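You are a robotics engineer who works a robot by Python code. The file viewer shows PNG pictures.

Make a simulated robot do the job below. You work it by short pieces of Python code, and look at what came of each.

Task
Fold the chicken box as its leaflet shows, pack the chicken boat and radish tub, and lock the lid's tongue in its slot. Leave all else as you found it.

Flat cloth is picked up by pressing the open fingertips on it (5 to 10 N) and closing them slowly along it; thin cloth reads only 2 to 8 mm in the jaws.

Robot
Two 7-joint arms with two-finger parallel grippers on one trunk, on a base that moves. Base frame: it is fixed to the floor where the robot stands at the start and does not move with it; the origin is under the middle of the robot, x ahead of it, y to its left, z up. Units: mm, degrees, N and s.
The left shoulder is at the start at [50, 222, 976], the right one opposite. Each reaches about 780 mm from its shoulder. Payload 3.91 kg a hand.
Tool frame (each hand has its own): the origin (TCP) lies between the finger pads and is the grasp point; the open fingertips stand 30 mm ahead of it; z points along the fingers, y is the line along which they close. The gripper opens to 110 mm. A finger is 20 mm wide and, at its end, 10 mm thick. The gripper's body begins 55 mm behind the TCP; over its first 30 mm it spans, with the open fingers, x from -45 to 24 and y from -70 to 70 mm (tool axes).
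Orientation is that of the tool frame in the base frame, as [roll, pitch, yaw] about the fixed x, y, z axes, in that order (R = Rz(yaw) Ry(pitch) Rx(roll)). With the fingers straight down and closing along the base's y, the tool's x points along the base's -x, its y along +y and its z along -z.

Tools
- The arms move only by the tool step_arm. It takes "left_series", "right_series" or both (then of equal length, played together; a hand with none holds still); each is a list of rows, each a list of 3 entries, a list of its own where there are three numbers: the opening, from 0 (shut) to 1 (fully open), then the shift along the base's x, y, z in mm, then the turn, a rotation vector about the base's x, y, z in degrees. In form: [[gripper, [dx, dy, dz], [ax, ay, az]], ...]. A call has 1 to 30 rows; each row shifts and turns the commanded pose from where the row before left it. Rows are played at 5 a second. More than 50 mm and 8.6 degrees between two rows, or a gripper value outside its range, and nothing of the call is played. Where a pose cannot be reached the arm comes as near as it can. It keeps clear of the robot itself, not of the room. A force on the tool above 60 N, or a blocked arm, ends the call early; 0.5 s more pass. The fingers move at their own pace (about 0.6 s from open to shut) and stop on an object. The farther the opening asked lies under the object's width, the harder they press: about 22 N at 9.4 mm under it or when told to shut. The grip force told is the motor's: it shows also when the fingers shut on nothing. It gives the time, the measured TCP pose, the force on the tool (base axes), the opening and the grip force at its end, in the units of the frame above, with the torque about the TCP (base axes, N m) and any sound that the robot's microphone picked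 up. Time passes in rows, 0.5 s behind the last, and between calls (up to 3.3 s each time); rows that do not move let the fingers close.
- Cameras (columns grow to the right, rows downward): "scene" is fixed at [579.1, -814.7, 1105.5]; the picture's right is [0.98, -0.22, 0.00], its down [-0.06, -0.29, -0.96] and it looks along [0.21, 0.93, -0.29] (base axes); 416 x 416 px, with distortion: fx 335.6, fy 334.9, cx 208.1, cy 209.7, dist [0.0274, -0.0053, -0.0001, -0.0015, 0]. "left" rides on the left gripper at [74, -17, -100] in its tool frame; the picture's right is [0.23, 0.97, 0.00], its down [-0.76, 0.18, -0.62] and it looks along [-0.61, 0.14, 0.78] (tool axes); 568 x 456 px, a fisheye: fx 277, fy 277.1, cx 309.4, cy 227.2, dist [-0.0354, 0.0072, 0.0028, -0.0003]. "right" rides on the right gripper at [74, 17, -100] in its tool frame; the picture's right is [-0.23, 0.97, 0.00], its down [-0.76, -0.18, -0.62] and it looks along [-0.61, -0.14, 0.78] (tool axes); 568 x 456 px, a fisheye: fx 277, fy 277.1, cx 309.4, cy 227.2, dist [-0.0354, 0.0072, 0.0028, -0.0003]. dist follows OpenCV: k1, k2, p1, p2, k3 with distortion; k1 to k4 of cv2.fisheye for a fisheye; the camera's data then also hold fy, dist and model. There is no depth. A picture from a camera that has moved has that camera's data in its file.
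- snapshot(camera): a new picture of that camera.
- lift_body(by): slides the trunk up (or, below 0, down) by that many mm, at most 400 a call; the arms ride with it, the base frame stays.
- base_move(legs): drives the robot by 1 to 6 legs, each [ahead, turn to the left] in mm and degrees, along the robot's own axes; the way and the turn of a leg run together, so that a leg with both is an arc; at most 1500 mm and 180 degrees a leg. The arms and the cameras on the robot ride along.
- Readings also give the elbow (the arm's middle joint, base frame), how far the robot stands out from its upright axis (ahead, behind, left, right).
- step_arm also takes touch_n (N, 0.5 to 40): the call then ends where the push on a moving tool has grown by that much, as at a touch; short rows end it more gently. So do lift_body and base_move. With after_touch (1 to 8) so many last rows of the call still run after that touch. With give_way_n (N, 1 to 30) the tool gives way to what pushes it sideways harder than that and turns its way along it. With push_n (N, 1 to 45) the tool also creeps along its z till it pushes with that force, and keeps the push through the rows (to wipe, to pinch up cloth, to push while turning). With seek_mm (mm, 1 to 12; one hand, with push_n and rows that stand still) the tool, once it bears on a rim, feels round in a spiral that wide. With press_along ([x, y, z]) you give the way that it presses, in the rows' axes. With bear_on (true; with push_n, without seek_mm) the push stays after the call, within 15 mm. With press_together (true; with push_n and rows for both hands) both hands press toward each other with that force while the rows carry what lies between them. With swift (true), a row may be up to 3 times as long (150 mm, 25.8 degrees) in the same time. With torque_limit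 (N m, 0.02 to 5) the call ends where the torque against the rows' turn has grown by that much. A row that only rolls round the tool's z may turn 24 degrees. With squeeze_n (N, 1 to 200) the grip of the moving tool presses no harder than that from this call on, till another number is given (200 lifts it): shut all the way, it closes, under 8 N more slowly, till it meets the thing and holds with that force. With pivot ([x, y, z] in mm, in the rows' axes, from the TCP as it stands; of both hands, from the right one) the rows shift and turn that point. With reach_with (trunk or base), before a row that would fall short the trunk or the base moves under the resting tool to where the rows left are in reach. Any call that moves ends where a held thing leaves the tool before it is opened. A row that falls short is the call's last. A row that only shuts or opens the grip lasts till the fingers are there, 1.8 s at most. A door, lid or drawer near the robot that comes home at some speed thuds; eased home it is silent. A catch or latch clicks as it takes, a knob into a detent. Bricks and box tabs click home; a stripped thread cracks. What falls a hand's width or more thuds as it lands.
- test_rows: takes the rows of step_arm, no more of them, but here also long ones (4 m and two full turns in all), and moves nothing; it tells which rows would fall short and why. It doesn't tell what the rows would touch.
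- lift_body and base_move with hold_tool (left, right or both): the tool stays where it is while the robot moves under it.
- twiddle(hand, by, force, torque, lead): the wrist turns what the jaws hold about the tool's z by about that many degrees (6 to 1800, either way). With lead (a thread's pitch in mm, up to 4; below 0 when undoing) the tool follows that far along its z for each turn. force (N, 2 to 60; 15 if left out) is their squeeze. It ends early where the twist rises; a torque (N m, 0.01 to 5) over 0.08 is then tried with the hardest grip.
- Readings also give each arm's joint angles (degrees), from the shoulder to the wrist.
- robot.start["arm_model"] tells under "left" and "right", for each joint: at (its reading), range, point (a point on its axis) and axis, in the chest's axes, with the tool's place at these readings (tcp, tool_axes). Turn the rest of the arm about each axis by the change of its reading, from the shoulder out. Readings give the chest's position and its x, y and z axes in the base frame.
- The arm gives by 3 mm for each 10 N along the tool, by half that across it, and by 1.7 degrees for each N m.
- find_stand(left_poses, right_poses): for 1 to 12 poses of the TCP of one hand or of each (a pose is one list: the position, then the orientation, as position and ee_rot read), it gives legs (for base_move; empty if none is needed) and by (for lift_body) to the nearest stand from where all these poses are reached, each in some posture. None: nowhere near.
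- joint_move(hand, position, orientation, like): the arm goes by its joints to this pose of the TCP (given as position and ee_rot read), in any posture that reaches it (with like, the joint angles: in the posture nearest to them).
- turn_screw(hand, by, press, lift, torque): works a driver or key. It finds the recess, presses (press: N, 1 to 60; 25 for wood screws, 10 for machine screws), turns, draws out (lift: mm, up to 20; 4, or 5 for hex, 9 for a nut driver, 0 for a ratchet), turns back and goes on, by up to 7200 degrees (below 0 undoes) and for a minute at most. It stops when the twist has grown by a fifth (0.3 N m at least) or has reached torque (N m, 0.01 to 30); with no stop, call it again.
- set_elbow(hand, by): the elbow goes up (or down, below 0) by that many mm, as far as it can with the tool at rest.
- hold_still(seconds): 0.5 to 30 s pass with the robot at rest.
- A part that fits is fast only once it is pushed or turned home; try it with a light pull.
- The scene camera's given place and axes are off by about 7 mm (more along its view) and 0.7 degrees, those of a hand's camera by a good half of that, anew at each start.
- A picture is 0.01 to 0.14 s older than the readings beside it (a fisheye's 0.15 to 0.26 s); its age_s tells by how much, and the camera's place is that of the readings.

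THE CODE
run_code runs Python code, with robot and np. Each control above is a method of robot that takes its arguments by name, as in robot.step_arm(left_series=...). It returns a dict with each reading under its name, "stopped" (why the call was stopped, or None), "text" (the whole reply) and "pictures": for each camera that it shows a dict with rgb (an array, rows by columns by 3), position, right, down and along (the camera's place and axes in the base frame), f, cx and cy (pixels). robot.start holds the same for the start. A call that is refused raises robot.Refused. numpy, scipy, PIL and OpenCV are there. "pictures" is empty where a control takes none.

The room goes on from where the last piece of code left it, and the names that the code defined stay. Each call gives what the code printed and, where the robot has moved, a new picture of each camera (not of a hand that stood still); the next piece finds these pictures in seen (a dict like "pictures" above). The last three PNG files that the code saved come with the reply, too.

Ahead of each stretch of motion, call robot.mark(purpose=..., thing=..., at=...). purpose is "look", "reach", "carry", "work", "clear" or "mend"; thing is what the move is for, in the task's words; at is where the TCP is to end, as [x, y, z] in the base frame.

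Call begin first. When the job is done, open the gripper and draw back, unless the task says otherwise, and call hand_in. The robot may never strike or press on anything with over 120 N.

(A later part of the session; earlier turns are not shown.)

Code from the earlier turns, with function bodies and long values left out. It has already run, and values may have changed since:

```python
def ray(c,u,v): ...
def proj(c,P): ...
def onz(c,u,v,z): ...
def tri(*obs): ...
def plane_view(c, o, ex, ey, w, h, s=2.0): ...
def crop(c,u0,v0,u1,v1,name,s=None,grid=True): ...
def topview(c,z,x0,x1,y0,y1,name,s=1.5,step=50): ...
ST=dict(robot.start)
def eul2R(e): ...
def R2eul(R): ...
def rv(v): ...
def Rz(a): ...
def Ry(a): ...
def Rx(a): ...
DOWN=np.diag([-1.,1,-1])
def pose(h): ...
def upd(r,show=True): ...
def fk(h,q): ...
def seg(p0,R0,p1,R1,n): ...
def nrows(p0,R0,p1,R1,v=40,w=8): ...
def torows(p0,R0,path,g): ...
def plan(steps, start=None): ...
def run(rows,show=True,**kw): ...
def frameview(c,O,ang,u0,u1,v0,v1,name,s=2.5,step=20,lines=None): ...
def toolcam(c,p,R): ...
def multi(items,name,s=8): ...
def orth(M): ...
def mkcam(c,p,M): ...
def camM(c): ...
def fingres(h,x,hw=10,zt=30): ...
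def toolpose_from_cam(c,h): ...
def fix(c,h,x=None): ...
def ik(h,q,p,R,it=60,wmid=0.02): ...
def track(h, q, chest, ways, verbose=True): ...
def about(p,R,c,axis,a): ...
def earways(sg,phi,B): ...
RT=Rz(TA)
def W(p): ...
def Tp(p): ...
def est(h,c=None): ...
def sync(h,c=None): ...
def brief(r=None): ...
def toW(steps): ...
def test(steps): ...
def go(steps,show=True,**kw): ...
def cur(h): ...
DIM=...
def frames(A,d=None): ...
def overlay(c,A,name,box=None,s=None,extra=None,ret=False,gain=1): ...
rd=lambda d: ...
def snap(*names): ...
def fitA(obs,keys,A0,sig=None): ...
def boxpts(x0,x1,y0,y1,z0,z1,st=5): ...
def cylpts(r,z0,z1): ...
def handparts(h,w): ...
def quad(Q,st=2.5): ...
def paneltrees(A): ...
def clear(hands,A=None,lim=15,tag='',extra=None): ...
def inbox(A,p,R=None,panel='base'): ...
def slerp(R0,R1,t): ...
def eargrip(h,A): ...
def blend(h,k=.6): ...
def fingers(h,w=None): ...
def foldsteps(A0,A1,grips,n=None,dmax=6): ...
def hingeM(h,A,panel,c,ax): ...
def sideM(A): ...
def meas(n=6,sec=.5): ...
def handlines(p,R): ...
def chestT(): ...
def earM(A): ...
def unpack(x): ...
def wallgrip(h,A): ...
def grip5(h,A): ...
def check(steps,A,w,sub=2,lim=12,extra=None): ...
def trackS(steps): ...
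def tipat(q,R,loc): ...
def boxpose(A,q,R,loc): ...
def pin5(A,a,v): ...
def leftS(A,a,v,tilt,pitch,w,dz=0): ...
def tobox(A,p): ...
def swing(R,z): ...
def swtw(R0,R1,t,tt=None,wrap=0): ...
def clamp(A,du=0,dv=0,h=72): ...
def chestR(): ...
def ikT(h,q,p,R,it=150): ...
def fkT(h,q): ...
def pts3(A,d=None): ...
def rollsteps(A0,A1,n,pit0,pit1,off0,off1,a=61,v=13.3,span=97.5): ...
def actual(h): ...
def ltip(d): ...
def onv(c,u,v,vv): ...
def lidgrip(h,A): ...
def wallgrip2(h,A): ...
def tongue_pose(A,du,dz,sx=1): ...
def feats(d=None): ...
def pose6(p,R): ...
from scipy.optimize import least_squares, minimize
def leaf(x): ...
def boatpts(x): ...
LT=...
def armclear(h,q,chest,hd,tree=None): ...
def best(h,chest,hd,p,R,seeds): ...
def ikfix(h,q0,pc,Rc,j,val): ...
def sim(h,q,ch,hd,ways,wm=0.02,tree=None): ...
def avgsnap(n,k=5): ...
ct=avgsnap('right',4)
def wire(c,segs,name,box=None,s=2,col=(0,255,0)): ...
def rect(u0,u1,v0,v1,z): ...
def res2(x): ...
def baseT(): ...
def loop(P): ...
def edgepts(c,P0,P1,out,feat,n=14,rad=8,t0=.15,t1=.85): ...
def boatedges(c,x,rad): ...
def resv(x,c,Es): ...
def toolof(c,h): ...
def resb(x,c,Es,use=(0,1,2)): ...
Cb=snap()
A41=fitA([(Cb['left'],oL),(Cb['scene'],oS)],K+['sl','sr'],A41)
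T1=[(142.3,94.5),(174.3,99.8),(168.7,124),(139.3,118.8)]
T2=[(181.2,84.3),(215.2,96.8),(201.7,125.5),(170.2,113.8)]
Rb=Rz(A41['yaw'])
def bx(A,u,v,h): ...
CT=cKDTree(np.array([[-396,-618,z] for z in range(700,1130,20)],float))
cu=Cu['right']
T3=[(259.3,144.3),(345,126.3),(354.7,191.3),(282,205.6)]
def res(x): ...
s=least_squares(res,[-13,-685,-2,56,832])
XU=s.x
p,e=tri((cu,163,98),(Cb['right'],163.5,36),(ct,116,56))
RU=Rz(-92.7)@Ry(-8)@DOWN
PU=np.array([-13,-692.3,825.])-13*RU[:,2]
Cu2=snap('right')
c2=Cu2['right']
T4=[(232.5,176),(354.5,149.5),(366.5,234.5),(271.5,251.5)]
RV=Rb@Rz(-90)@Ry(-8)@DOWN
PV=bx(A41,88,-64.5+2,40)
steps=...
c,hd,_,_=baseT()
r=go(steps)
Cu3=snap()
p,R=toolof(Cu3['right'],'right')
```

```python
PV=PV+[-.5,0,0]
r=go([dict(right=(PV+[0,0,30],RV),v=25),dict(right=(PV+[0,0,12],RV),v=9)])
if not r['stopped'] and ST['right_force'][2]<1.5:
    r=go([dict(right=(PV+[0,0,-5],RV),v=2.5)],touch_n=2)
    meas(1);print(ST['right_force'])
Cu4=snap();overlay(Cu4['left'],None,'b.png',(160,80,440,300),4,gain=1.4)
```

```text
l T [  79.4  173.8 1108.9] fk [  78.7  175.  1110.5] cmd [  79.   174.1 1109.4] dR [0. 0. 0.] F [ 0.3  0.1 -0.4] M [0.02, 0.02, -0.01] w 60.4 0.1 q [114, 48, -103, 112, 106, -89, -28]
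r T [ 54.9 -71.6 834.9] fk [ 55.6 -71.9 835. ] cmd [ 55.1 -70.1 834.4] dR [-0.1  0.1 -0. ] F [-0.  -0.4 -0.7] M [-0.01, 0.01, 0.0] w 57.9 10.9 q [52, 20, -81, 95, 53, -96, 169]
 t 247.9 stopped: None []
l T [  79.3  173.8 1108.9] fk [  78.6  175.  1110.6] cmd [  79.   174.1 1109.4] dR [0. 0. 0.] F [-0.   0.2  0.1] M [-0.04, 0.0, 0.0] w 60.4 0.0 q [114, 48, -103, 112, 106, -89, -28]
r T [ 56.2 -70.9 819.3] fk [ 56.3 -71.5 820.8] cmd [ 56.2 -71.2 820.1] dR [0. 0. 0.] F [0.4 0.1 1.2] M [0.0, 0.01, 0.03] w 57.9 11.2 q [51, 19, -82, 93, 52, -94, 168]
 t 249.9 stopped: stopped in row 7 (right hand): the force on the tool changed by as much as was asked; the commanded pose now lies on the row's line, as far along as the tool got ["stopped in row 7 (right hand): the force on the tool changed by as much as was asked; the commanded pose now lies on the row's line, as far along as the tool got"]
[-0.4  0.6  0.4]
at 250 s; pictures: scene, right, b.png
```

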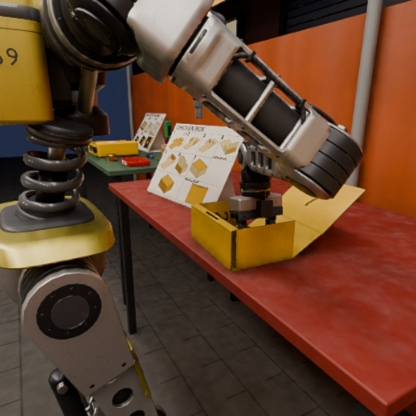

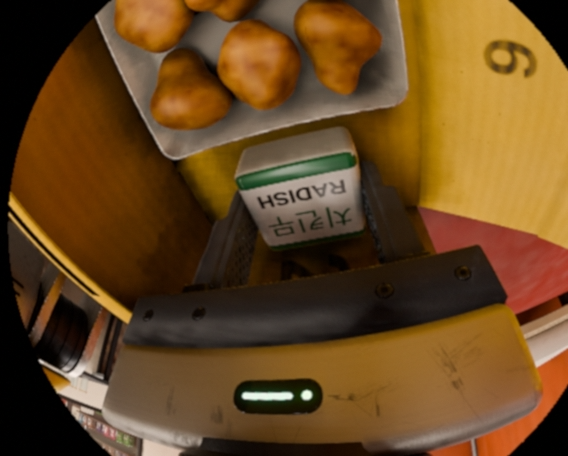

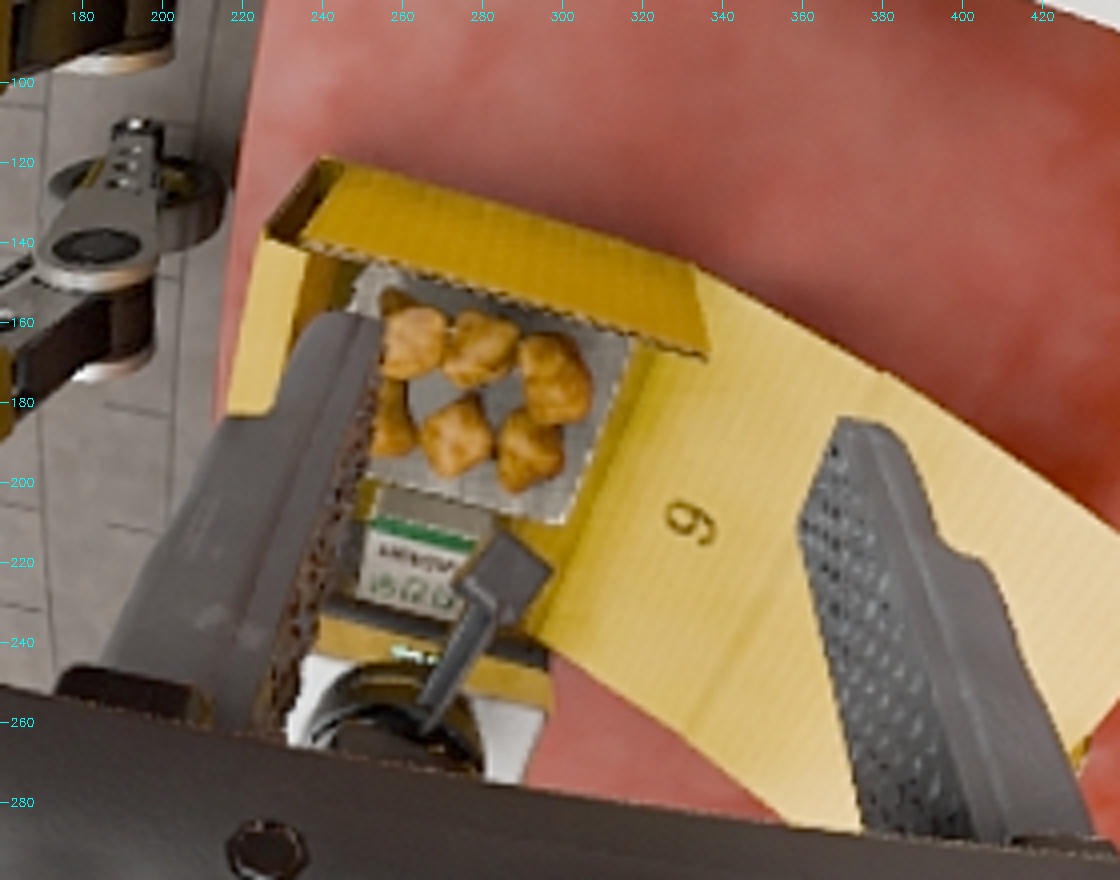

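```python
print(DIM)
c,hd,_,_=baseT();qL=np.array(ST['left_joint angles']);qR=np.array(ST['right_joint angles'])
for dz in(0,-100):
  print('--- dz',dz)
  for pitch,lean,vv in[(35,0,-25),(45,0,-25),(35,20,-25),(45,25,-25)]:
    RL=Rb@Rx(-lean)@Ry(-pitch)@DOWN@Rz(180);pL=bx(A41,-11,vv,48)-30*RL[:,2]
    print(pitch,lean,RL[:,2].round(2),end=' ');sim('left',qL,c+[0,0,dz],hd,[(pL,RL)])
  for yaw,pitch in[(70,65),(70,55),(85,60)]:
    z=Rb@Rz(yaw)@Ry(-pitch)@DOWN[:,2];x=Rb@Rz(yaw)@np.array([0,1.,0]);RR=np.array([x,np.cross(z,x),z]).T
    print(yaw,pitch)
    def peg(u,h): return bx(A41,u,-108,h)+RR[:,2]*10
    sim('right',qR,c+[0,0,dz],hd,[(PV+[0,0,115],RV),((170,-210,960),slerp(RV,RR,.6)),(peg(337,100)+[0,-70,0],RR),(peg(337,106),RR),(peg(160,215),RR),(peg(45,115),RR)],tree=CT)
```

```text
{'W': 105.4, 'D': 160.2, 'Hs': np.float64(89.14307908148817), 'ue': np.float64(13.172468834523361), 'ub': np.float64(158.26386097798238), 'Le': np.float64(58.22112866740288), 'ev0': np.float64(4.027893571342438), 'ev1': np.float64(86.17218059941516), 'ec': np.float64(10.037464493388931), 'el': np.float64(19.280671935723415), 'Hf': np.float64(86.8313689808706), 'Wf': np.float64(107.4971536708158), 'S': 16, 'Wi': np.float64(100.24213287857978), 'Hi': np.float64(84.56926420587043), 'Hb': 90.5, 'Wb': np.float64(106.26779940111442), 'Ll': np.float64(149.08713625491635), 'Wl': np.float64(108.03932794613799), 'Lt': 25, 'Wt': np.float64(29.823802923866122), 'su': 17.5, 'sv0': np.float64(40.33008065756513), 'sv1': np.float64(76.72116329607277), 'tu': np.float64(6.035301546546848), 'tv': np.float64(32.51803244716684), 'hz': 0, 'Ws': np.float64(103.32948031752663), 't1': 11, 't2': 21}
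--- dz 0
35 0 [ 0.6 -0.1 -0.8] l [-57.0, -22.0, 855.0] [83, -9, -134, 122, 34, -86, -36] err 0.0 dq 6 margin 13 elbow [14.0, 151.0, 1168.0] clr 161
45 0 [ 0.7 -0.1 -0.7] l [-61.0, -22.0, 852.0] [81, -17, -141, 120, 30, -95, -27] err 0.0 dq 7 margin 6 elbow [2.0, 114.0, 1158.0] clr 161
35 20 [ 0.6 -0.3 -0.8] l [-56.0, -14.0, 853.0] [76, 9, -135, 128, 7, -79, -32] err 0.0 dq 10 margin 12 elbow [9.0, 242.0, 1133.0] clr 162
45 25 [ 0.7 -0.4 -0.6] l [-60.0, -13.0, 850.0] [73, 3, -143, 126, -5, -90, -20] err 0.0 dq 11 margin 4 elbow [5.0, 215.0, 1115.0] clr 162
70 65
r [55.0, -70.0, 937.0] [57, 19, -71, 104, 60, -111, 172] err 0.0 dq 7 margin 0 elbow [-23.0, -315.0, 1069.0] clr 357
r [170.0, -210.0, 960.0] [49, 59, -60, 108, 69, -51, 101] err 0.0 dq 13 margin 36 elbow [-133.0, -482.0, 1115.0] clr 231
r [303.0, -200.0, 878.0] [51, 23, -42, 31, 117, -61, -6] err 0.1 dq 28 margin 29 elbow [-43.0, -339.0, 1053.0] clr 241
r [303.0, -130.0, 884.0] [48, 20, -44, 42, 112, -52, 4] err 0.0 dq 6 margin 40 elbow [-46.0, -325.0, 1040.0] clr 352
r [127.0, -114.0, 993.0] [34, 55, -51, 113, 90, -32, 56] err 0.0 dq 18 margin 31 elbow [-153.0, -471.0, 1074.0] clr 219
r [12.0, -103.0, 893.0] [13, 60, -57, 121, 72, -13, 57] err 0.0 dq 6 margin 23 elbow [-220.0, -484.0, 1059.0] clr 156
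70 55
r [55.0, -70.0, 937.0] [57, 19, -71, 104, 60, -111, 172] err 0.0 dq 7 margin 0 elbow [-23.0, -315.0, 1069.0] clr 357
r [170.0, -210.0, 960.0] [52, 56, -60, 107, 69, -60, 101] err 0.0 dq 14 margin 37 elbow [-119.0, -473.0, 1115.0] clr 248
r [303.0, -201.0, 877.0] [52, 26, -47, 38, 108, -58, 7] err 0.1 dq 23 margin 36 elbow [-42.0, -350.0, 1061.0] clr 257
r [303.0, -131.0, 883.0] [52, 22, -51, 46, 103, -51, 17] err 0.0 dq 5 margin 44 elbow [-39.0, -332.0, 1054.0] clr 351
r [127.0, -115.0, 992.0] [42, 55, -55, 115, 81, -41, 69] err 0.0 dq 17 margin 29 elbow [-134.0, -469.0, 1087.0] clr 237
r [12.0, -104.0, 892.0] [18, 59, -59, 125, 52, -26, 81] err 0.0 dq 9 margin 19 elbow [-204.0, -483.0, 1063.0] clr 169
85 60
r [55.0, -70.0, 937.0] [57, 19, -71, 104, 60, -111, 172] err 0.0 dq 7 margin 0 elbow [-23.0, -315.0, 1069.0] clr 357
r [170.0, -210.0, 960.0] [50, 57, -58, 102, 81, -58, 84] err 0.0 dq 16 margin 42 elbow [-124.0, -475.0, 1112.0] clr 243
r [301.0, -200.0, 877.0] [59, 18, -42, 17, 109, -75, -14] err 14.6 dq 21 margin 15 elbow [-14.0, -313.0, 1083.0] clr 255
r [301.0, -130.0, 883.0] [60, 10, -34, 14, 99, -73, -12] err 9.4 dq 5 margin 12 elbow [-4.0, -273.0, 1086.0] clr 361
r [125.0, -113.0, 992.0] [29, 42, -32, 105, 94, -62, 40] err 0.0 dq 29 margin 39 elbow [-143.0, -426.0, 1025.0] clr 253
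r [10.0, -103.0, 892.0] [3, 48, -34, 117, 87, -45, 32] err 0.0 dq 7 margin 27 elbow [-240.0, -449.0, 1011.0] clr 165
--- dz -100
35 0 [ 0.6 -0.1 -0.8] l [-57.0, -22.0, 855.0] [99, -7, -120, 134, 50, -88, -38] err 0.0 dq 5 margin 10 elbow [17.0, 159.0, 1155.0] clr 122
45 0 [ 0.7 -0.1 -0.7] l [-61.0, -22.0, 852.0] [99, -16, -126, 134, 45, -96, -27] err 0.0 dq 6 margin 7 elbow [7.0, 115.0, 1152.0] clr 122
35 20 [ 0.6 -0.3 -0.8] l [-56.0, -14.0, 853.0] [92, 9, -125, 142, 24, -83, -32] err 0.0 dq 8 margin 2 elbow [21.0, 243.0, 1115.0] clr 123
45 25 [ 0.7 -0.4 -0.6] l [-60.0, -13.0, 850.0] [83, 7, -130, 142, 8, -97, -27] err 7.3 dq 12 margin 2 elbow [19.0, 232.0, 1070.0] clr 123
70 65
r [55.0, -70.0, 937.0] [72, 20, -69, 105, 77, -115, 172] err 11.1 dq 8 margin 0 elbow [6.0, -319.0, 1037.0] clr 350
r [170.0, -210.0, 960.0] [60, 61, -55, 112, 78, -64, 104] err 0.0 dq 12 margin 32 elbow [-121.0, -486.0, 1048.0] clr 240
r [303.0, -200.0, 878.0] [52, 34, -43, 55, 113, -59, 16] err 0.0 dq 20 margin 51 elbow [-57.0, -388.0, 973.0] clr 246
r [303.0, -130.0, 884.0] [53, 29, -47, 61, 107, -51, 25] err 0.0 dq 5 margin 52 elbow [-47.0, -368.0, 967.0] clr 336
r [127.0, -114.0, 993.0] [47, 58, -48, 120, 91, -40, 71] err 0.0 dq 13 margin 24 elbow [-134.0, -481.0, 1012.0] clr 231
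r [12.0, -103.0, 893.0] [22, 68, -53, 137, 60, -21, 84] err 0.0 dq 11 margin 7 elbow [-207.0, -506.0, 1005.0] clr 154
70 55
r [55.0, -70.0, 937.0] [72, 20, -69, 105, 77, -115, 172] err 11.1 dq 8 margin 0 elbow [6.0, -319.0, 1037.0] clr 350
r [170.0, -210.0, 960.0] [64, 57, -57, 110, 78, -72, 104] err 0.0 dq 13 margin 34 elbow [-104.0, -476.0, 1051.0] clr 259
r [303.0, -201.0, 877.0] [57, 35, -49, 57, 104, -60, 26] err 0.0 dq 19 margin 55 elbow [-48.0, -391.0, 990.0] clr 265
r [303.0, -131.0, 883.0] [58, 30, -52, 62, 98, -55, 35] err 0.0 dq 5 margin 53 elbow [-36.0, -368.0, 986.0] clr 338
r [127.0, -115.0, 992.0] [54, 56, -51, 119, 87, -52, 79] err 0.0 dq 13 margin 25 elbow [-113.0, -473.0, 1023.0] clr 253
r [12.0, -104.0, 892.0] [31, 66, -57, 139, 57, -36, 93] err 0.0 dq 10 margin 5 elbow [-186.0, -501.0, 1008.0] clr 175
85 60
r [55.0, -70.0, 937.0] [72, 20, -69, 105, 77, -115, 172] err 11.1 dq 8 margin 0 elbow [6.0, -319.0, 1037.0] clr 350
r [170.0, -210.0, 960.0] [61, 58, -54, 106, 87, -70, 90] err 0.0 dq 14 margin 38 elbow [-110.0, -478.0, 1045.0] clr 253
r [301.0, -200.0, 877.0] [63, 25, -45, 32, 111, -79, 1] err 0.0 dq 23 margin 30 elbow [-15.0, -346.0, 1007.0] clr 262
r [301.0, -130.0, 883.0] [61, 22, -46, 42, 108, -72, 10] err 0.0 dq 6 margin 40 elbow [-14.0, -331.0, 995.0] clr 349
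r [125.0, -113.0, 992.0] [48, 51, -42, 110, 104, -59, 52] err 0.0 dq 18 margin 34 elbow [-109.0, -458.0, 997.0] clr 263
r [10.0, -103.0, 892.0] [24, 63, -46, 130, 92, -39, 51] err 0.0 dq 6 margin 14 elbow [-193.0, -495.0, 989.0] clr 172
at 250 s; pictures: none, as the robot has not moved
```

```python
def RRof(A,yaw=70,pitch=60):
    Rb=Rz(A['yaw']);z=Rb@Rz(yaw)@Ry(-pitch)@DOWN[:,2];x=Rb@Rz(yaw)@np.array([0,1.,0]);return np.array([x,np.cross(z,x),z]).T
RR=RRof(A41)
FP=np.array([[x,y*(9.5 if z>2 else 14),z] for x in(-9.7,9.7) for y in(-1,1) for z in np.r_[np.arange(-42,2.1,1),np.arange(2.5,30.1,.5)]])
def lidframe(b,l):
    th=np.radians(b+l);hb=np.array([160.2+90.5*np.cos(np.radians(b)),90.5*np.sin(np.radians(b))]);t=np.array([np.cos(th),np.sin(th)]);n=np.array([np.sin(th),-np.cos(th)])
    return hb+1.8*n,t,n
def pegpath(A,R,vt,bl,r0=None,p0=None):
    Q=FP@(Rz(A['yaw']).T@R).T;Q=Q[Q[:,1]+vt>-108][:,[0,2]]
    o,t,n=lidframe(*bl[0]);i=np.argmin(Q@n);r=r0 if p0 is None else (p0+Q[i]-o)@t
    out=[(o+t*r-Q[i],r)]
    for a,b_ in zip(bl,bl[1:]):
        for s_ in np.linspace(0,1,41)[1:]:
            o,t,n=lidframe(*(np.array(a)*(1-s_)+np.array(b_)*s_));p=o+t*r-Q[i];i=np.argmin(Q@n);r=(p+Q[i]-o)@t
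        out.append((o+t*r-Q[i],r))
    return out
VT=-96
bl=[(30.5,8),(38,11),(47,16),(56,21),(64,26),(72,31),(80,36),(86,42),(88,51),(88,61),(86.5,68),(85,75)]
pp=pegpath(A41,RR,VT,bl,r0=112)
for (b_,l_),(p_,r_) in zip(bl,pp): print(b_,l_,p_.round(1),round(r_,1))
RL=Rb@Rx(-10)@Ry(-35)@DOWN@Rz(180);pL=bx(A41,-10.5,-32,48)-30*RL[:,2]
p0=cur('right')[0];n0=lidframe(*bl[0])[2];e0=pp[0][0]+10*n0
S1_=[dict(right=(None,None,0.66),n=3),dict(right=(p0+[0,0,20],RV),v=12),dict(right=(p0+[2,0,105],RV),v=40)]
S2_=[dict(right=(p0+[25,-35,135],slerp(RV,RR,.1),0.0),left=((65,165,1095),slerp(cur('left')[1],RL,.1),0.55),v=35),
     dict(right=((215,-205,935),slerp(RV,RR,.75)),left=((-50,50,965),slerp(cur('left')[1],RL,.72)),v=45),
     dict(right=(bx(A41,e0[0]-8,VT-72,e0[1]+2),RR),left=(pL+[-16,16,32],RL),v=35),
     dict(right=(bx(A41,e0[0],VT-50,e0[1]),RR),left=(pL+[-12,4,10],RL),v=25),
     dict(right=(bx(A41,e0[0],VT,e0[1]),RR),left=(pL,RL),v=17)]
S3_=[dict(right=(bx(A41,p_[0],VT,p_[1]),RR),v=24,A=dict(A41,b=b_,l=l_)) for (b_,l_),(p_,r_) in zip(bl,pp)]
check(S1_+S2_+S3_,A41,dict(left=60,right=58),sub=3,lim=14,extra={'leaf':LT})
test(S1_+S2_);test(S1_+S2_+S3_)
```

```text
30.5 8 [341.4  89.1] 112
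38 11 [320.8 113.9] 112.0
47 16 [288.8 140. ] 112.0
56 21 [252.2 158.6] 112.0
64 26 [216.1 168.2] 79.8
72 31 [186.5 171.3] 79.8
80 36 [157.  168.7] 79.8
86 42 [134.  161.9] 72.8
88 51 [121.7 153.9] 59.2
88 61 [115.4 145.7] 59.2
86.5 68 [114.9 140.7] 59.2
85 75 [114.9 135.3] 59.2
0.0 r.f+-table 8; r.f+-base 7; r.f--table 9; r.f--base 7; hands 157
0.1 r.f+-table 8; r.f+-base 7; r.f--table 9; r.f--base 7; hands 157
0.2 r.f+-table 8; r.f+-base 7; r.f--table 9; r.f--base 7; hands 157
1.0 r.f+-base 13; r.f--base 13; hands 155
1.1 hands 154
1.2 hands 153
2.0 hands 143
2.1 hands 128
2.2 hands 118
3.0 hands 128
3.1 hands 137
3.2 hands 136
4.0 hands 134
4.1 hands 175
4.2 hands 239
5.0 hands 248
5.1 hands 262
5.2 hands 283
6.0 hands 279
6.1 hands 276
6.2 hands 273
7.0 l.f+-f 12; l.f--f 12; hands 263
7.1 l.f+-f 8; l.f+-er 12; l.f--f 8; hands 254
7.2 l.f+-f 4; l.f+-er 8; l.f--f 3; r.f+-l 8; hands 246
8.0 l.f+-f 4; l.f+-er 8; l.f--f 3; r.f+-l 6; hands 244
8.1 l.f+-f 4; l.f+-er 8; l.f--f 3; r.f+-l 3; hands 243
8.2 l.f+-f 4; l.f+-er 8; l.f--f 3; r.f+-l 2; r.f--l 12; hands 242
9.0 l.f+-f 4; l.f+-er 8; l.f--f 3; r.body-l 9; hands 239
9.1 l.f+-f 4; l.f+-er 8; l.f--f 3; r.f+-l 9; hands 235
9.2 l.f+-f 4; l.f+-er 8; l.f--f 3; r.f+-l 2; r.f--l 10; hands 230
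10.0 l.f+-f 4; l.f+-er 8; l.f--f 3; r.body-l 1; hands 221
10.1 l.f+-f 4; l.f+-er 8; l.f--f 3; r.f+-l 10; r.body-l 8; hands 212
10.2 l.f+-f 4; l.f+-er 8; l.f--f 3; r.f+-l 2; r.f--l 8; hands 203
11.0 l.f+-f 4; l.f+-er 8; l.f--f 3; r.body-l 3; hands 194
11.1 l.f+-f 4; l.f+-er 8; l.f--f 3; r.f+-l 11; r.body-l 6; hands 185
11.2 l.f+-f 4; l.f+-er 8; l.f--f 3; r.f+-l 2; r.f--l 5; r.body-l 12; hands 177
12.0 l.f+-f 4; l.f+-er 8; l.f--f 3; r.body-l 10; hands 169
12.1 l.f+-f 4; l.f+-er 8; l.f--f 3; r.f+-l 12; r.f--l 12; r.body-l 4; hands 161
12.2 l.f+-f 4; l.f+-er 8; l.f--f 3; r.f+-l 1; r.f--l 1; r.body-l 10; hands 154
13.0 l.f+-f 4; l.f+-er 8; l.f--f 3; hands 149
13.1 l.f+-f 4; l.f+-er 8; l.f--f 3; r.f--l 10; r.body-l 11; hands 144
13.2 l.f+-f 4; l.f+-er 8; l.f--f 3; r.f+-l 5; r.f--l 1; r.body-l 6; hands 139
14.0 l.f+-f 4; l.f+-er 8; l.f--f 3; hands 134
14.1 l.f+-f 4; l.f+-er 8; l.f--f 3; r.f--l 10; hands 128
14.2 l.f+-f 4; l.f+-er 8; l.f--f 3; r.f+-l 9; r.f--l 1; hands 121
15.0 l.f+-f 4; l.f+-er 8; l.f--f 3; hands 115
15.1 l.f+-f 4; l.f+-er 8; l.f--f 3; r.f--l 8; hands 109
15.2 l.f+-f 4; l.f+-er 8; l.f--f 3; r.f+-l 10; r.f--l 1; hands 103
16.0 l.f+-f 4; l.f+-er 8; l.f--f 3; r.f--l 10; hands 99
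16.1 l.f+-f 4; l.f+-er 8; l.f--f 3; r.f--l 5; hands 95
16.2 l.f+-f 4; l.f+-er 8; l.f--f 3; r.f+-l 10; r.f--l 1; hands 92
17.0 l.f+-f 4; l.f+-er 8; l.f--f 3; r.f--l 8; hands 89
17.1 l.f+-f 4; l.f+-er 8; l.f--f 3; r.f--l 4; hands 87
17.2 l.f+-f 4; l.f+-er 8; l.f--f 3; r.f+-l 11; r.f--l 1; hands 85
18.0 l.f+-f 4; l.f+-er 8; l.f--f 3; r.f--l 4; hands 84
18.1 l.f+-f 4; l.f+-er 8; l.f--f 3; r.f+-l 12; r.f--l 2; hands 83
18.2 l.f+-f 4; l.f+-er 8; l.f--f 3; r.f+-l 11; r.f--l 1; hands 82
19.0 l.f+-f 4; l.f+-er 8; l.f--f 3; r.f--l 4; hands 81
19.1 l.f+-f 4; l.f+-er 8; l.f--f 3; r.f+-l 13; r.f--l 2; hands 80
19.2 l.f+-f 4; l.f+-er 8; l.f--f 3; r.f+-l 11; r.f--l 1; hands 80
27 every row is in reach
46 every row is in reach
at 250 s; pictures: scene
```

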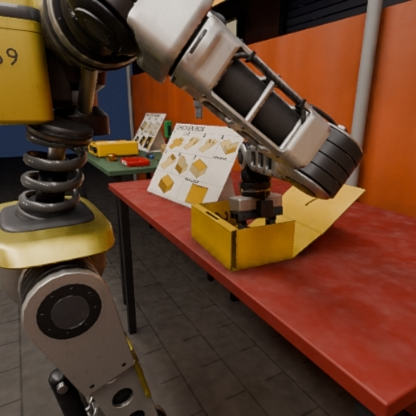

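```python
def pegpath(A,vt,bl,r0=None,p0=None):
    def QQ(w):
        Q=FP@(Rz(A['yaw']).T@RRof(A,w[2],w[3])).T;return Q[:,[0,2]],np.where(Q[:,1]+vt>-108,0,1e3)
    Q,m=QQ(bl[0]);o,t,n=lidframe(*bl[0][:2]);i=np.argmin(Q@n+m);r=r0 if p0 is None else (p0+Q[i]-o)@t
    out=[(o+t*r-Q[i],r)]
    for a,b_ in zip(bl,bl[1:]):
        for s_ in np.linspace(0,1,41)[1:]:
            w=np.array(a)*(1-s_)+np.array(b_)*s_;Q,m=QQ(w);o,t,n=lidframe(*w[:2]);p=o+t*r-Q[i];i=np.argmin(Q@n+m);r=(p+Q[i]-o)@t
        out.append((o+t*r-Q[i],r))
    return out
VT=-101
bl=[(30.5,8,70,68),(38,11,74,70),(47,16,78,72),(56,21,82,73),(64,26,85,73),(72,31,86,72),(80,36,86,70),(86,42,86,67),(88,51,86,64),(88,61,86,61),(86.5,68,86,60),(85,75,86,60)]
pp=pegpath(A41,VT,bl,r0=125)
for w,(p_,r_) in zip(bl,pp): print(w,p_.round(1),round(r_,1))
RR=RRof(A41,70,68);e0=pp[0][0]+10*n0
S2_=[dict(right=(p0+[25,-35,135],slerp(RV,RR,.1),0.0),left=((65,165,1095),slerp(cur('left')[1],RL,.1),0.55),v=35),
     dict(right=((215,-205,935),slerp(RV,RR,.75)),left=((-50,50,965),slerp(cur('left')[1],RL,.72)),v=45),
     dict(right=(bx(A41,e0[0]-8,VT-66,e0[1]+2),RR),left=(pL+[-16,16,32],RL),v=35),
     dict(right=(bx(A41,e0[0],VT-46,e0[1]),RR),left=(pL+[-12,4,10],RL),v=25),
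     dict(right=(bx(A41,e0[0],VT,e0[1]),RR),left=(pL,RL),v=17)]
S3_=[dict(right=(bx(A41,p_[0],VT,p_[1]),RRof(A41,w[2],w[3])),v=24,A=dict(A41,b=w[0],l=w[1])) for w,(p_,r_) in zip(bl,pp)]
check(S1_+S2_,A41,dict(left=60,right=58),sub=4,lim=20,extra={'leaf':LT})
check(S1_+S2_+S3_,A41,dict(left=60,right=58),sub=1,lim=25,extra={'leaf':LT})
test(S1_+S2_);test(S1_+S2_+S3_)
sim('right',qR,c,hd,[s_['right'][:2] for s_ in S1_[1:]+S2_+S3_],tree=CT)
```

```text
(30.5, 8, 70, 68) [349.8 103. ] 125
(38, 11, 74, 70) [326.7 130.5] 124.9
(47, 16, 78, 72) [291.5 158.9] 124.8
(56, 21, 82, 73) [251.3 178.8] 124.6
(64, 26, 85, 73) [212.  188.7] 124.3
(72, 31, 86, 72) [178.8 191.3] 93.3
(80, 36, 86, 70) [146.9 188.1] 87.9
(86, 42, 86, 67) [121.8 181.1] 87.9
(88, 51, 86, 64) [106.3 171.2] 87.9
(88, 61, 86, 61) [ 97.1 160.1] 87.9
(86.5, 68, 86, 60) [ 95.3 153. ] 87.9
(85, 75, 86, 60) [ 94.3 145.1] 87.9
0.0 r.f+-table 8; r.f+-base 7; r.f--table 9; r.f--base 7; r.f--s 17; r.f--i 17; r.body-s 14; r.body-i 14; r.body-sr 20; hands 157
0.1 r.f+-table 8; r.f+-base 7; r.f--table 9; r.f--base 7; r.f--s 17; r.f--i 17; r.body-s 14; r.body-i 14; r.body-sr 20; hands 157
0.2 r.f+-table 8; r.f+-base 7; r.f--table 9; r.f--base 7; r.f--s 17; r.f--i 17; r.body-s 14; r.body-i 14; r.body-sr 20; hands 157
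0.3 r.f+-table 8; r.f+-base 7; r.f--table 9; r.f--base 7; r.f--s 17; r.f--i 17; r.body-s 14; r.body-i 14; r.body-sr 20; hands 157
1.0 r.f+-table 13; r.f+-base 12; r.f--table 14; r.f--base 12; r.f--s 17; r.f--i 17; r.body-s 16; r.body-i 16; hands 156
1.1 r.f+-table 18; r.f+-base 17; r.f--table 18; r.f--base 17; r.f--s 17; r.f--i 17; r.body-s 19; r.body-i 19; hands 155
1.2 r.f--s 18; r.f--i 18; hands 154
1.3 hands 153
2.0 hands 147
2.1 hands 135
2.2 hands 125
2.3 hands 118
3.0 hands 126
3.1 hands 134
3.2 hands 139
3.3 hands 137
4.0 hands 133
4.1 hands 152
4.2 hands 192
4.3 hands 241
5.0 hands 248
5.1 hands 258
5.2 hands 273
5.3 hands 291
6.0 hands 288
6.1 l.f+-f 19; l.f--f 19; hands 286
6.2 l.f+-f 18; l.f--f 17; hands 284
6.3 l.f+-f 16; l.f+-er 20; l.f--f 16; hands 282
7.0 l.f+-f 13; l.f+-er 17; l.f--f 13; hands 274
7.1 l.f+-f 10; l.f+-er 14; l.f--f 10; hands 267
7.2 l.f+-f 7; l.f+-s 20; l.f+-er 11; l.f--f 7; r.f+-l 15; hands 261
7.3 l.f+-f 4; l.f+-s 19; l.f+-er 8; l.f--f 3; r.f+-l 9; hands 255
0.0 r.f+-table 8; r.f+-base 7; r.f--table 9; r.f--base 7; r.f--s 17; r.f--i 17; r.body-s 14; r.body-i 14; r.body-sr 20; hands 157
1.0 r.f--s 20; r.f--i 20; hands 153
2.0 hands 118
3.0 hands 137
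4.0 hands 241
5.0 l.f+-f 22; l.f+-s 22; l.f--f 22; l.f--s 23; hands 291
6.0 l.f+-f 16; l.f+-s 23; l.f+-er 20; l.f--f 16; hands 282
7.0 l.f+-f 4; l.f+-s 19; l.f+-i 20; l.f+-er 8; l.f--f 3; l.f--i 20; r.f+-l 9; r.f--l 21; hands 255
8.0 l.f+-f 4; l.f+-s 19; l.f+-i 20; l.f+-er 8; l.f--f 3; l.f--i 20; r.f+-l 1; r.f--l 12; hands 252
9.0 l.f+-f 4; l.f+-s 19; l.f+-i 20; l.f+-er 8; l.f--f 3; l.f--i 20; r.f+-l 2; r.f--l 11; hands 246
10.0 l.f+-f 4; l.f+-s 19; l.f+-i 20; l.f+-er 8; l.f--f 3; l.f--i 20; r.f+-l 2; r.f--l 8; hands 228
11.0 l.f+-f 4; l.f+-s 19; l.f+-i 20; l.f+-er 8; l.f--f 3; l.f--i 20; r.f+-l 1; r.f--l 5; hands 211
12.0 l.f+-f 4; l.f+-s 19; l.f+-i 20; l.f+-er 8; l.f--f 3; l.f--i 20; r.f+-l 2; r.f--l 2; hands 192
13.0 l.f+-f 4; l.f+-s 19; l.f+-i 20; l.f+-er 8; l.f--f 3; l.f--i 20; r.f+-l 5; r.f--l 1; hands 172
14.0 l.f+-f 4; l.f+-s 19; l.f+-i 20; l.f+-er 8; l.f--f 3; l.f--i 20; r.f+-l 6; r.f--l 1; hands 150
15.0 l.f+-f 4; l.f+-s 19; l.f+-i 20; l.f+-er 8; l.f--f 3; l.f--i 20; r.f+-l 8; r.f--l 1; hands 130
16.0 l.f+-f 4; l.f+-s 19; l.f+-i 20; l.f+-er 8; l.f--f 3; l.f--i 20; r.f+-l 9; r.f--l 1; hands 120
17.0 l.f+-f 4; l.f+-s 19; l.f+-i 20; l.f+-er 8; l.f--f 3; l.f--i 20; r.f+-l 10; r.f--l 1; hands 117
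18.0 l.f+-f 4; l.f+-s 19; l.f+-i 20; l.f+-er 8; l.f--f 3; l.f--i 20; r.f+-l 10; r.f--l 1; hands 113
19.0 l.f+-f 4; l.f+-s 19; l.f+-i 20; l.f+-er 8; l.f--f 3; l.f--i 20; r.f+-l 11; r.f--l 1; hands 107
27 every row is in reach
46 every row is in reach
r [56.0, -71.0, 840.0] [52, 20, -80, 95, 53, -97, 168] err 0.0 dq 3 margin 4 elbow [-40.0, -316.0, 1045.0] clr 357
r [58.0, -71.0, 925.0] [58, 20, -74, 103, 61, -108, 172] err 0.0 dq 4 margin 0 elbow [-22.0, -318.0, 1073.0] clr 357
r [81.0, -106.0, 955.0] [61, 29, -71, 110, 61, -104, 162] err 0.0 dq 5 margin 10 elbow [-30.0, -364.0, 1092.0] clr 349
r [215.0, -205.0, 935.0] [47, 54, -61, 92, 91, -36, 66] err 0.1 dq 23 margin 52 elbow [-122.0, -466.0, 1096.0] clr 248
r [305.0, -198.0, 880.0] [51, 22, -41, 27, 121, -62, -10] err 0.1 dq 26 margin 25 elbow [-39.0, -332.0, 1054.0] clr 266
r [315.0, -179.0, 878.0] [55, 17, -41, 19, 120, -63, -13] err 0.0 dq 8 margin 17 elbow [-23.0, -307.0, 1064.0] clr 360
r [319.0, -133.0, 878.0] [54, 14, -41, 23, 118, -58, -9] err 0.0 dq 3 margin 21 elbow [-24.0, -291.0, 1057.0] clr 360
r [313.0, -133.0, 885.0] [51, 17, -42, 33, 116, -55, -4] err 0.0 dq 10 margin 31 elbow [-36.0, -310.0, 1046.0] clr 358
r [290.0, -130.0, 913.0] [47, 23, -42, 47, 116, -56, 2] err 0.0 dq 14 margin 45 elbow [-54.0, -339.0, 1038.0] clr 350
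r [255.0, -127.0, 941.0] [42, 29, -41, 62, 116, -57, 8] err 0.0 dq 8 margin 48 elbow [-78.0, -368.0, 1031.0] clr 334
r [215.0, -123.0, 961.0] [38, 34, -39, 75, 116, -57, 12] err 0.0 dq 7 margin 48 elbow [-101.0, -392.0, 1027.0] clr 307
r [175.0, -120.0, 971.0] [33, 39, -38, 85, 116, -56, 15] err 0.0 dq 5 margin 48 elbow [-123.0, -412.0, 1026.0] clr 277
r [142.0, -117.0, 974.0] [29, 43, -38, 94, 115, -54, 18] err 0.0 dq 9 margin 49 elbow [-143.0, -429.0, 1028.0] clr 251
r [111.0, -114.0, 971.0] [25, 47, -39, 102, 112, -50, 22] err 0.0 dq 8 margin 42 elbow [-162.0, -445.0, 1033.0] clr 226
r [86.0, -112.0, 964.0] [23, 50, -40, 108, 108, -47, 27] err 0.0 dq 6 margin 36 elbow [-174.0, -457.0, 1040.0] clr 209
r [70.0, -110.0, 954.0] [22, 52, -42, 111, 104, -45, 30] err 0.0 dq 4 margin 33 elbow [-179.0, -463.0, 1045.0] clr 201
r [61.0, -109.0, 943.0] [22, 53, -44, 113, 99, -45, 34] err 0.0 dq 4 margin 31 elbow [-181.0, -466.0, 1048.0] clr 199
r [59.0, -109.0, 935.0] [22, 53, -45, 113, 98, -45, 34] err 0.0 dq 1 margin 31 elbow [-181.0, -465.0, 1047.0] clr 199
r [58.0, -109.0, 928.0] [21, 52, -45, 112, 98, -44, 33] err 0.0 dq 1 margin 32 elbow [-183.0, -463.0, 1044.0] clr 198
at 250 s; pictures: scene
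```

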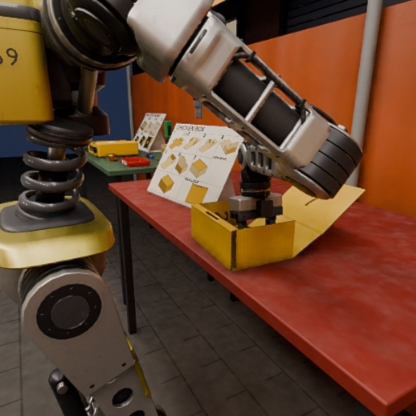

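```python
bl[:4]=[(30.5,8,62,68),(38,11,68,70),(47,16,75,72),(56,21,81,73)]
pp=pegpath(A41,VT,bl,r0=126);RR=RRof(A41,62,68);e0=pp[0][0]+10*n0;print([round(x[1]) for x in pp])
RL0=cur('left')[1]
S2_=[dict(right=(p0+[25,-35,135],slerp(RV,RR,.1),0.0),left=((65,165,1095),slerp(RL0,RL,.1),0.55),v=35),
     dict(right=((215,-205,935),slerp(RV,RR,.75)),left=((-50,50,965),slerp(RL0,RL,.72)),v=45),
     dict(right=(bx(A41,e0[0]-8,VT-66,e0[1]+2),RR),left=(pL+[-16,16,32],RL),v=35),
     dict(right=(bx(A41,e0[0],VT-46,e0[1]),RR),left=(pL+[-12,4,10],RL),v=25),
     dict(right=(bx(A41,e0[0],VT,e0[1]),RR),left=(pL,RL),v=17),dict(right=())]
S3_=[dict(right=(bx(A41,p_[0],VT,p_[1]),RRof(A41,w[2],w[3])),v=24,A=dict(A41,b=w[0],l=w[1])) for w,(p_,r_) in zip(bl,pp)]
clear({'right':(S2_[4]['right'][0],RR,2.5)},A41,lim=30)
robot.mark(purpose='clear',thing='radish tub',at=list(W(p0+[2,0,105])))
r=go(S1_,show=False);Cu5=snap('right')
if not r['stopped']:
    robot.mark(purpose='reach',thing='lid',at=list(W(S2_[4]['right'][0])))
    r=go(S2_)
Cc=snap()
overlay(Cc['left'],A41,'a.png',None,2);overlay(Cc['right'],A41,'b.png',None,2,gain=1.3);overlay(Cu5['right'],None,'c.png',None,2)
```

```text
[126, 126, 126, 126, 125, 94, 89, 89, 89, 89, 89, 89]
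 r.f+-l 8; r.f--l 20; r.body-l 27
l T [-57.1 -24.7 855.7] fk [-57.  -23.8 855.7] cmd [-56.5 -24.8 854.6] dR [ 0.   0.3 -0.1] F [-0.9  0.1  0.1] M [0.0, 0.01, 0.0] w 60.4 0.0 q [82, -3, -136, 125, 23, -82, -31]
r T [ 320.5 -133.9  879.3] fk [ 320.6 -132.4  878. ] cmd [ 321.3 -133.4  877.4] dR [0.1 0.  0.3] F [-0.4 -0.5  0. ] M [-0.01, 0.01, 0.03] w 0.2 0.2 q [48, 19, -45, 40, 119, -44, 1]
 t 256.9 stopped: None []
at 257 s; pictures: scene, right, left, a.png, b.png, c.png
```

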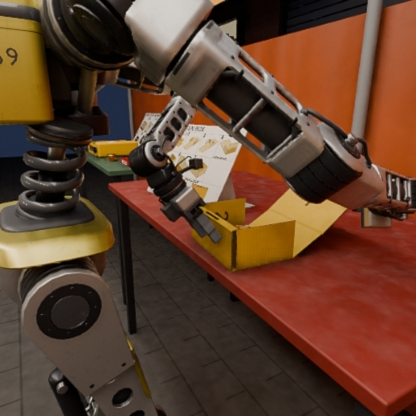

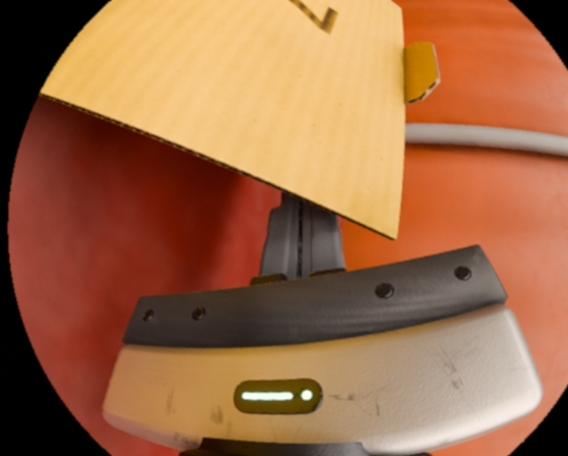

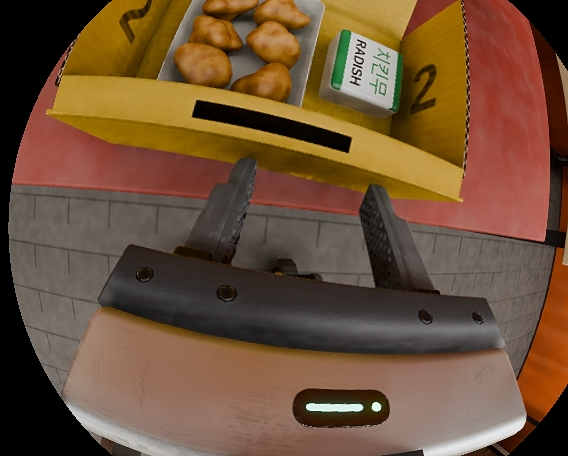

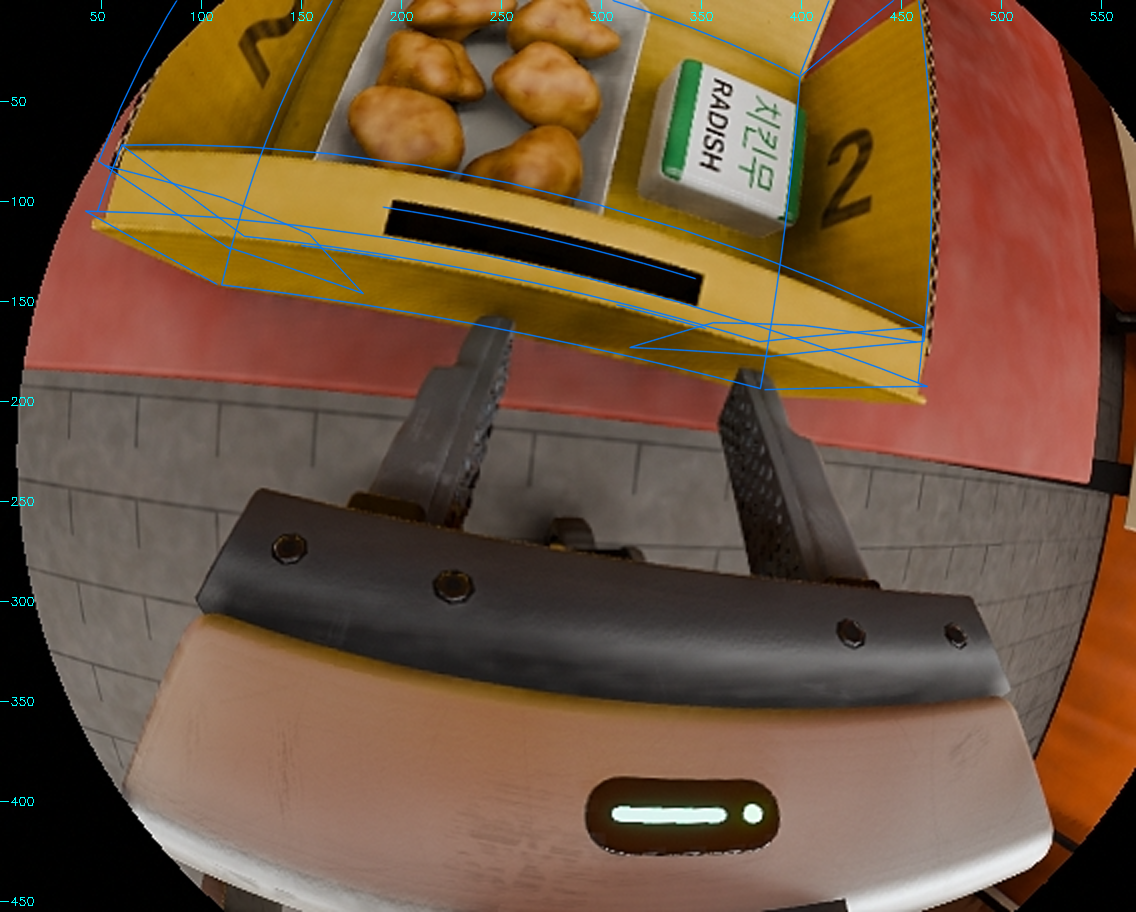

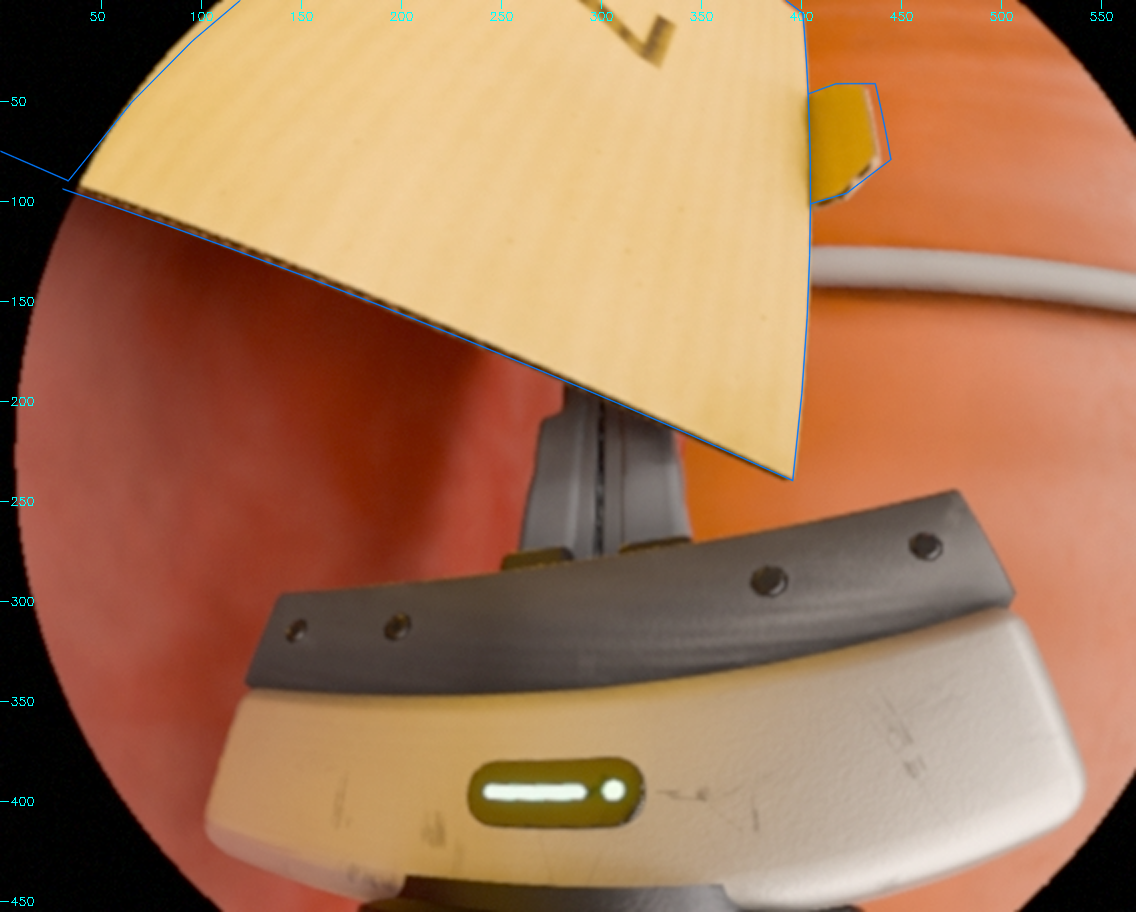

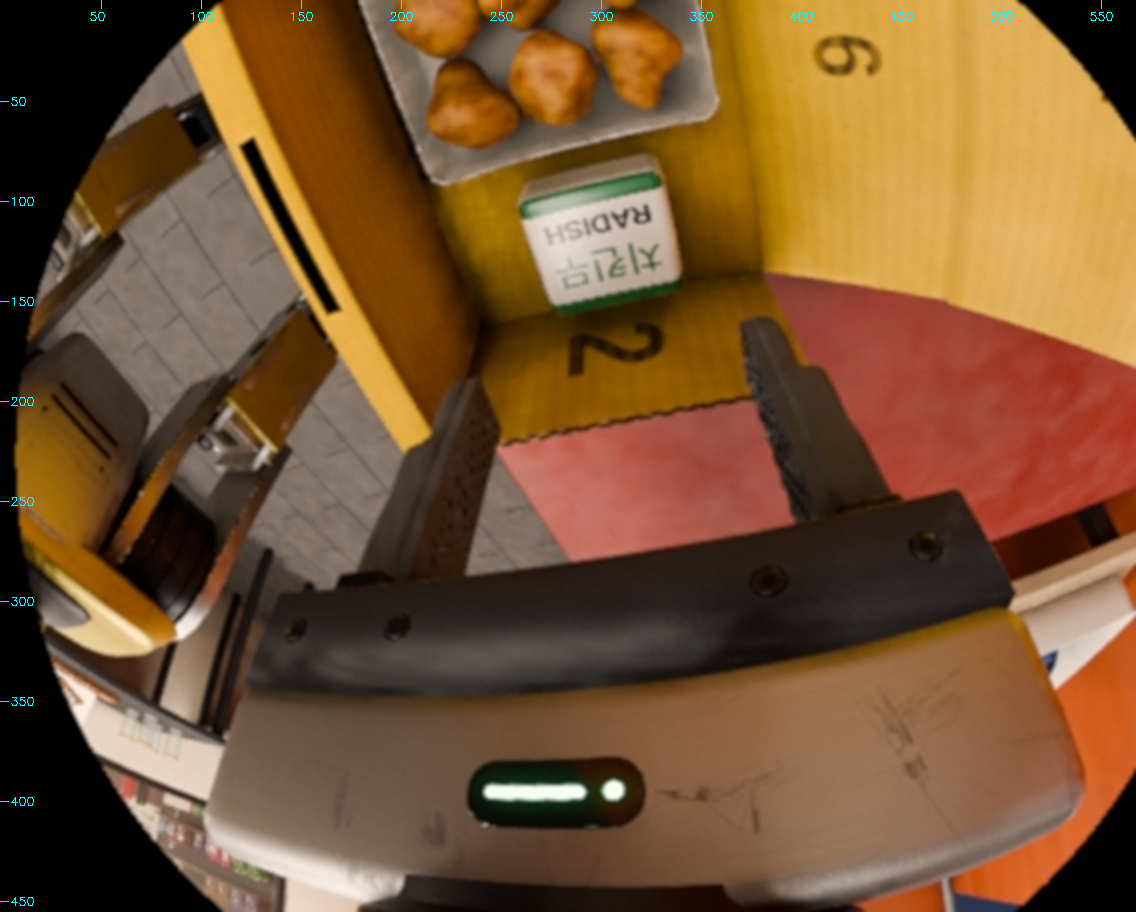

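```python
robot.mark(purpose='work',thing='lid',at=list(W(bx(A41,90,VT,114))))
r=go(S3_+[dict(right=())])
Cd=snap();A42=dict(A41,b=85,l=75)
overlay(Cd['left'],A42,'a.png',None,2);overlay(Cd['right'],A42,'b.png',None,2,gain=1.3);overlay(Cd['scene'],A42,'c.png',(170,140,330,285),6)
```

```text
l T [-57.1 -24.8 856.1] fk [-57.2 -24.  855.9] cmd [-56.5 -24.8 854.6] dR [0.1 0.1 0.1] F [-0.2 -0.4  0.5] M [-0.01, 0.0, -0.03] w 60.4 0.1 q [82, -3, -136, 125, 23, -82, -31]
r T [  55.6 -111.   928.5] fk [  55.8 -109.6  928.7] cmd [  57.3 -108.9  927.9] dR [ 0.2  0.2 -0. ] F [-0.2  1.4  2.9] M [0.09, 0.0, 0.04] w 0.1 0.1 q [32, 58, -59, 113, 105, -36, 30]
 t 261.4 stopped: None []
at 261 s; pictures: scene, right, a.png, b.png, c.png
```

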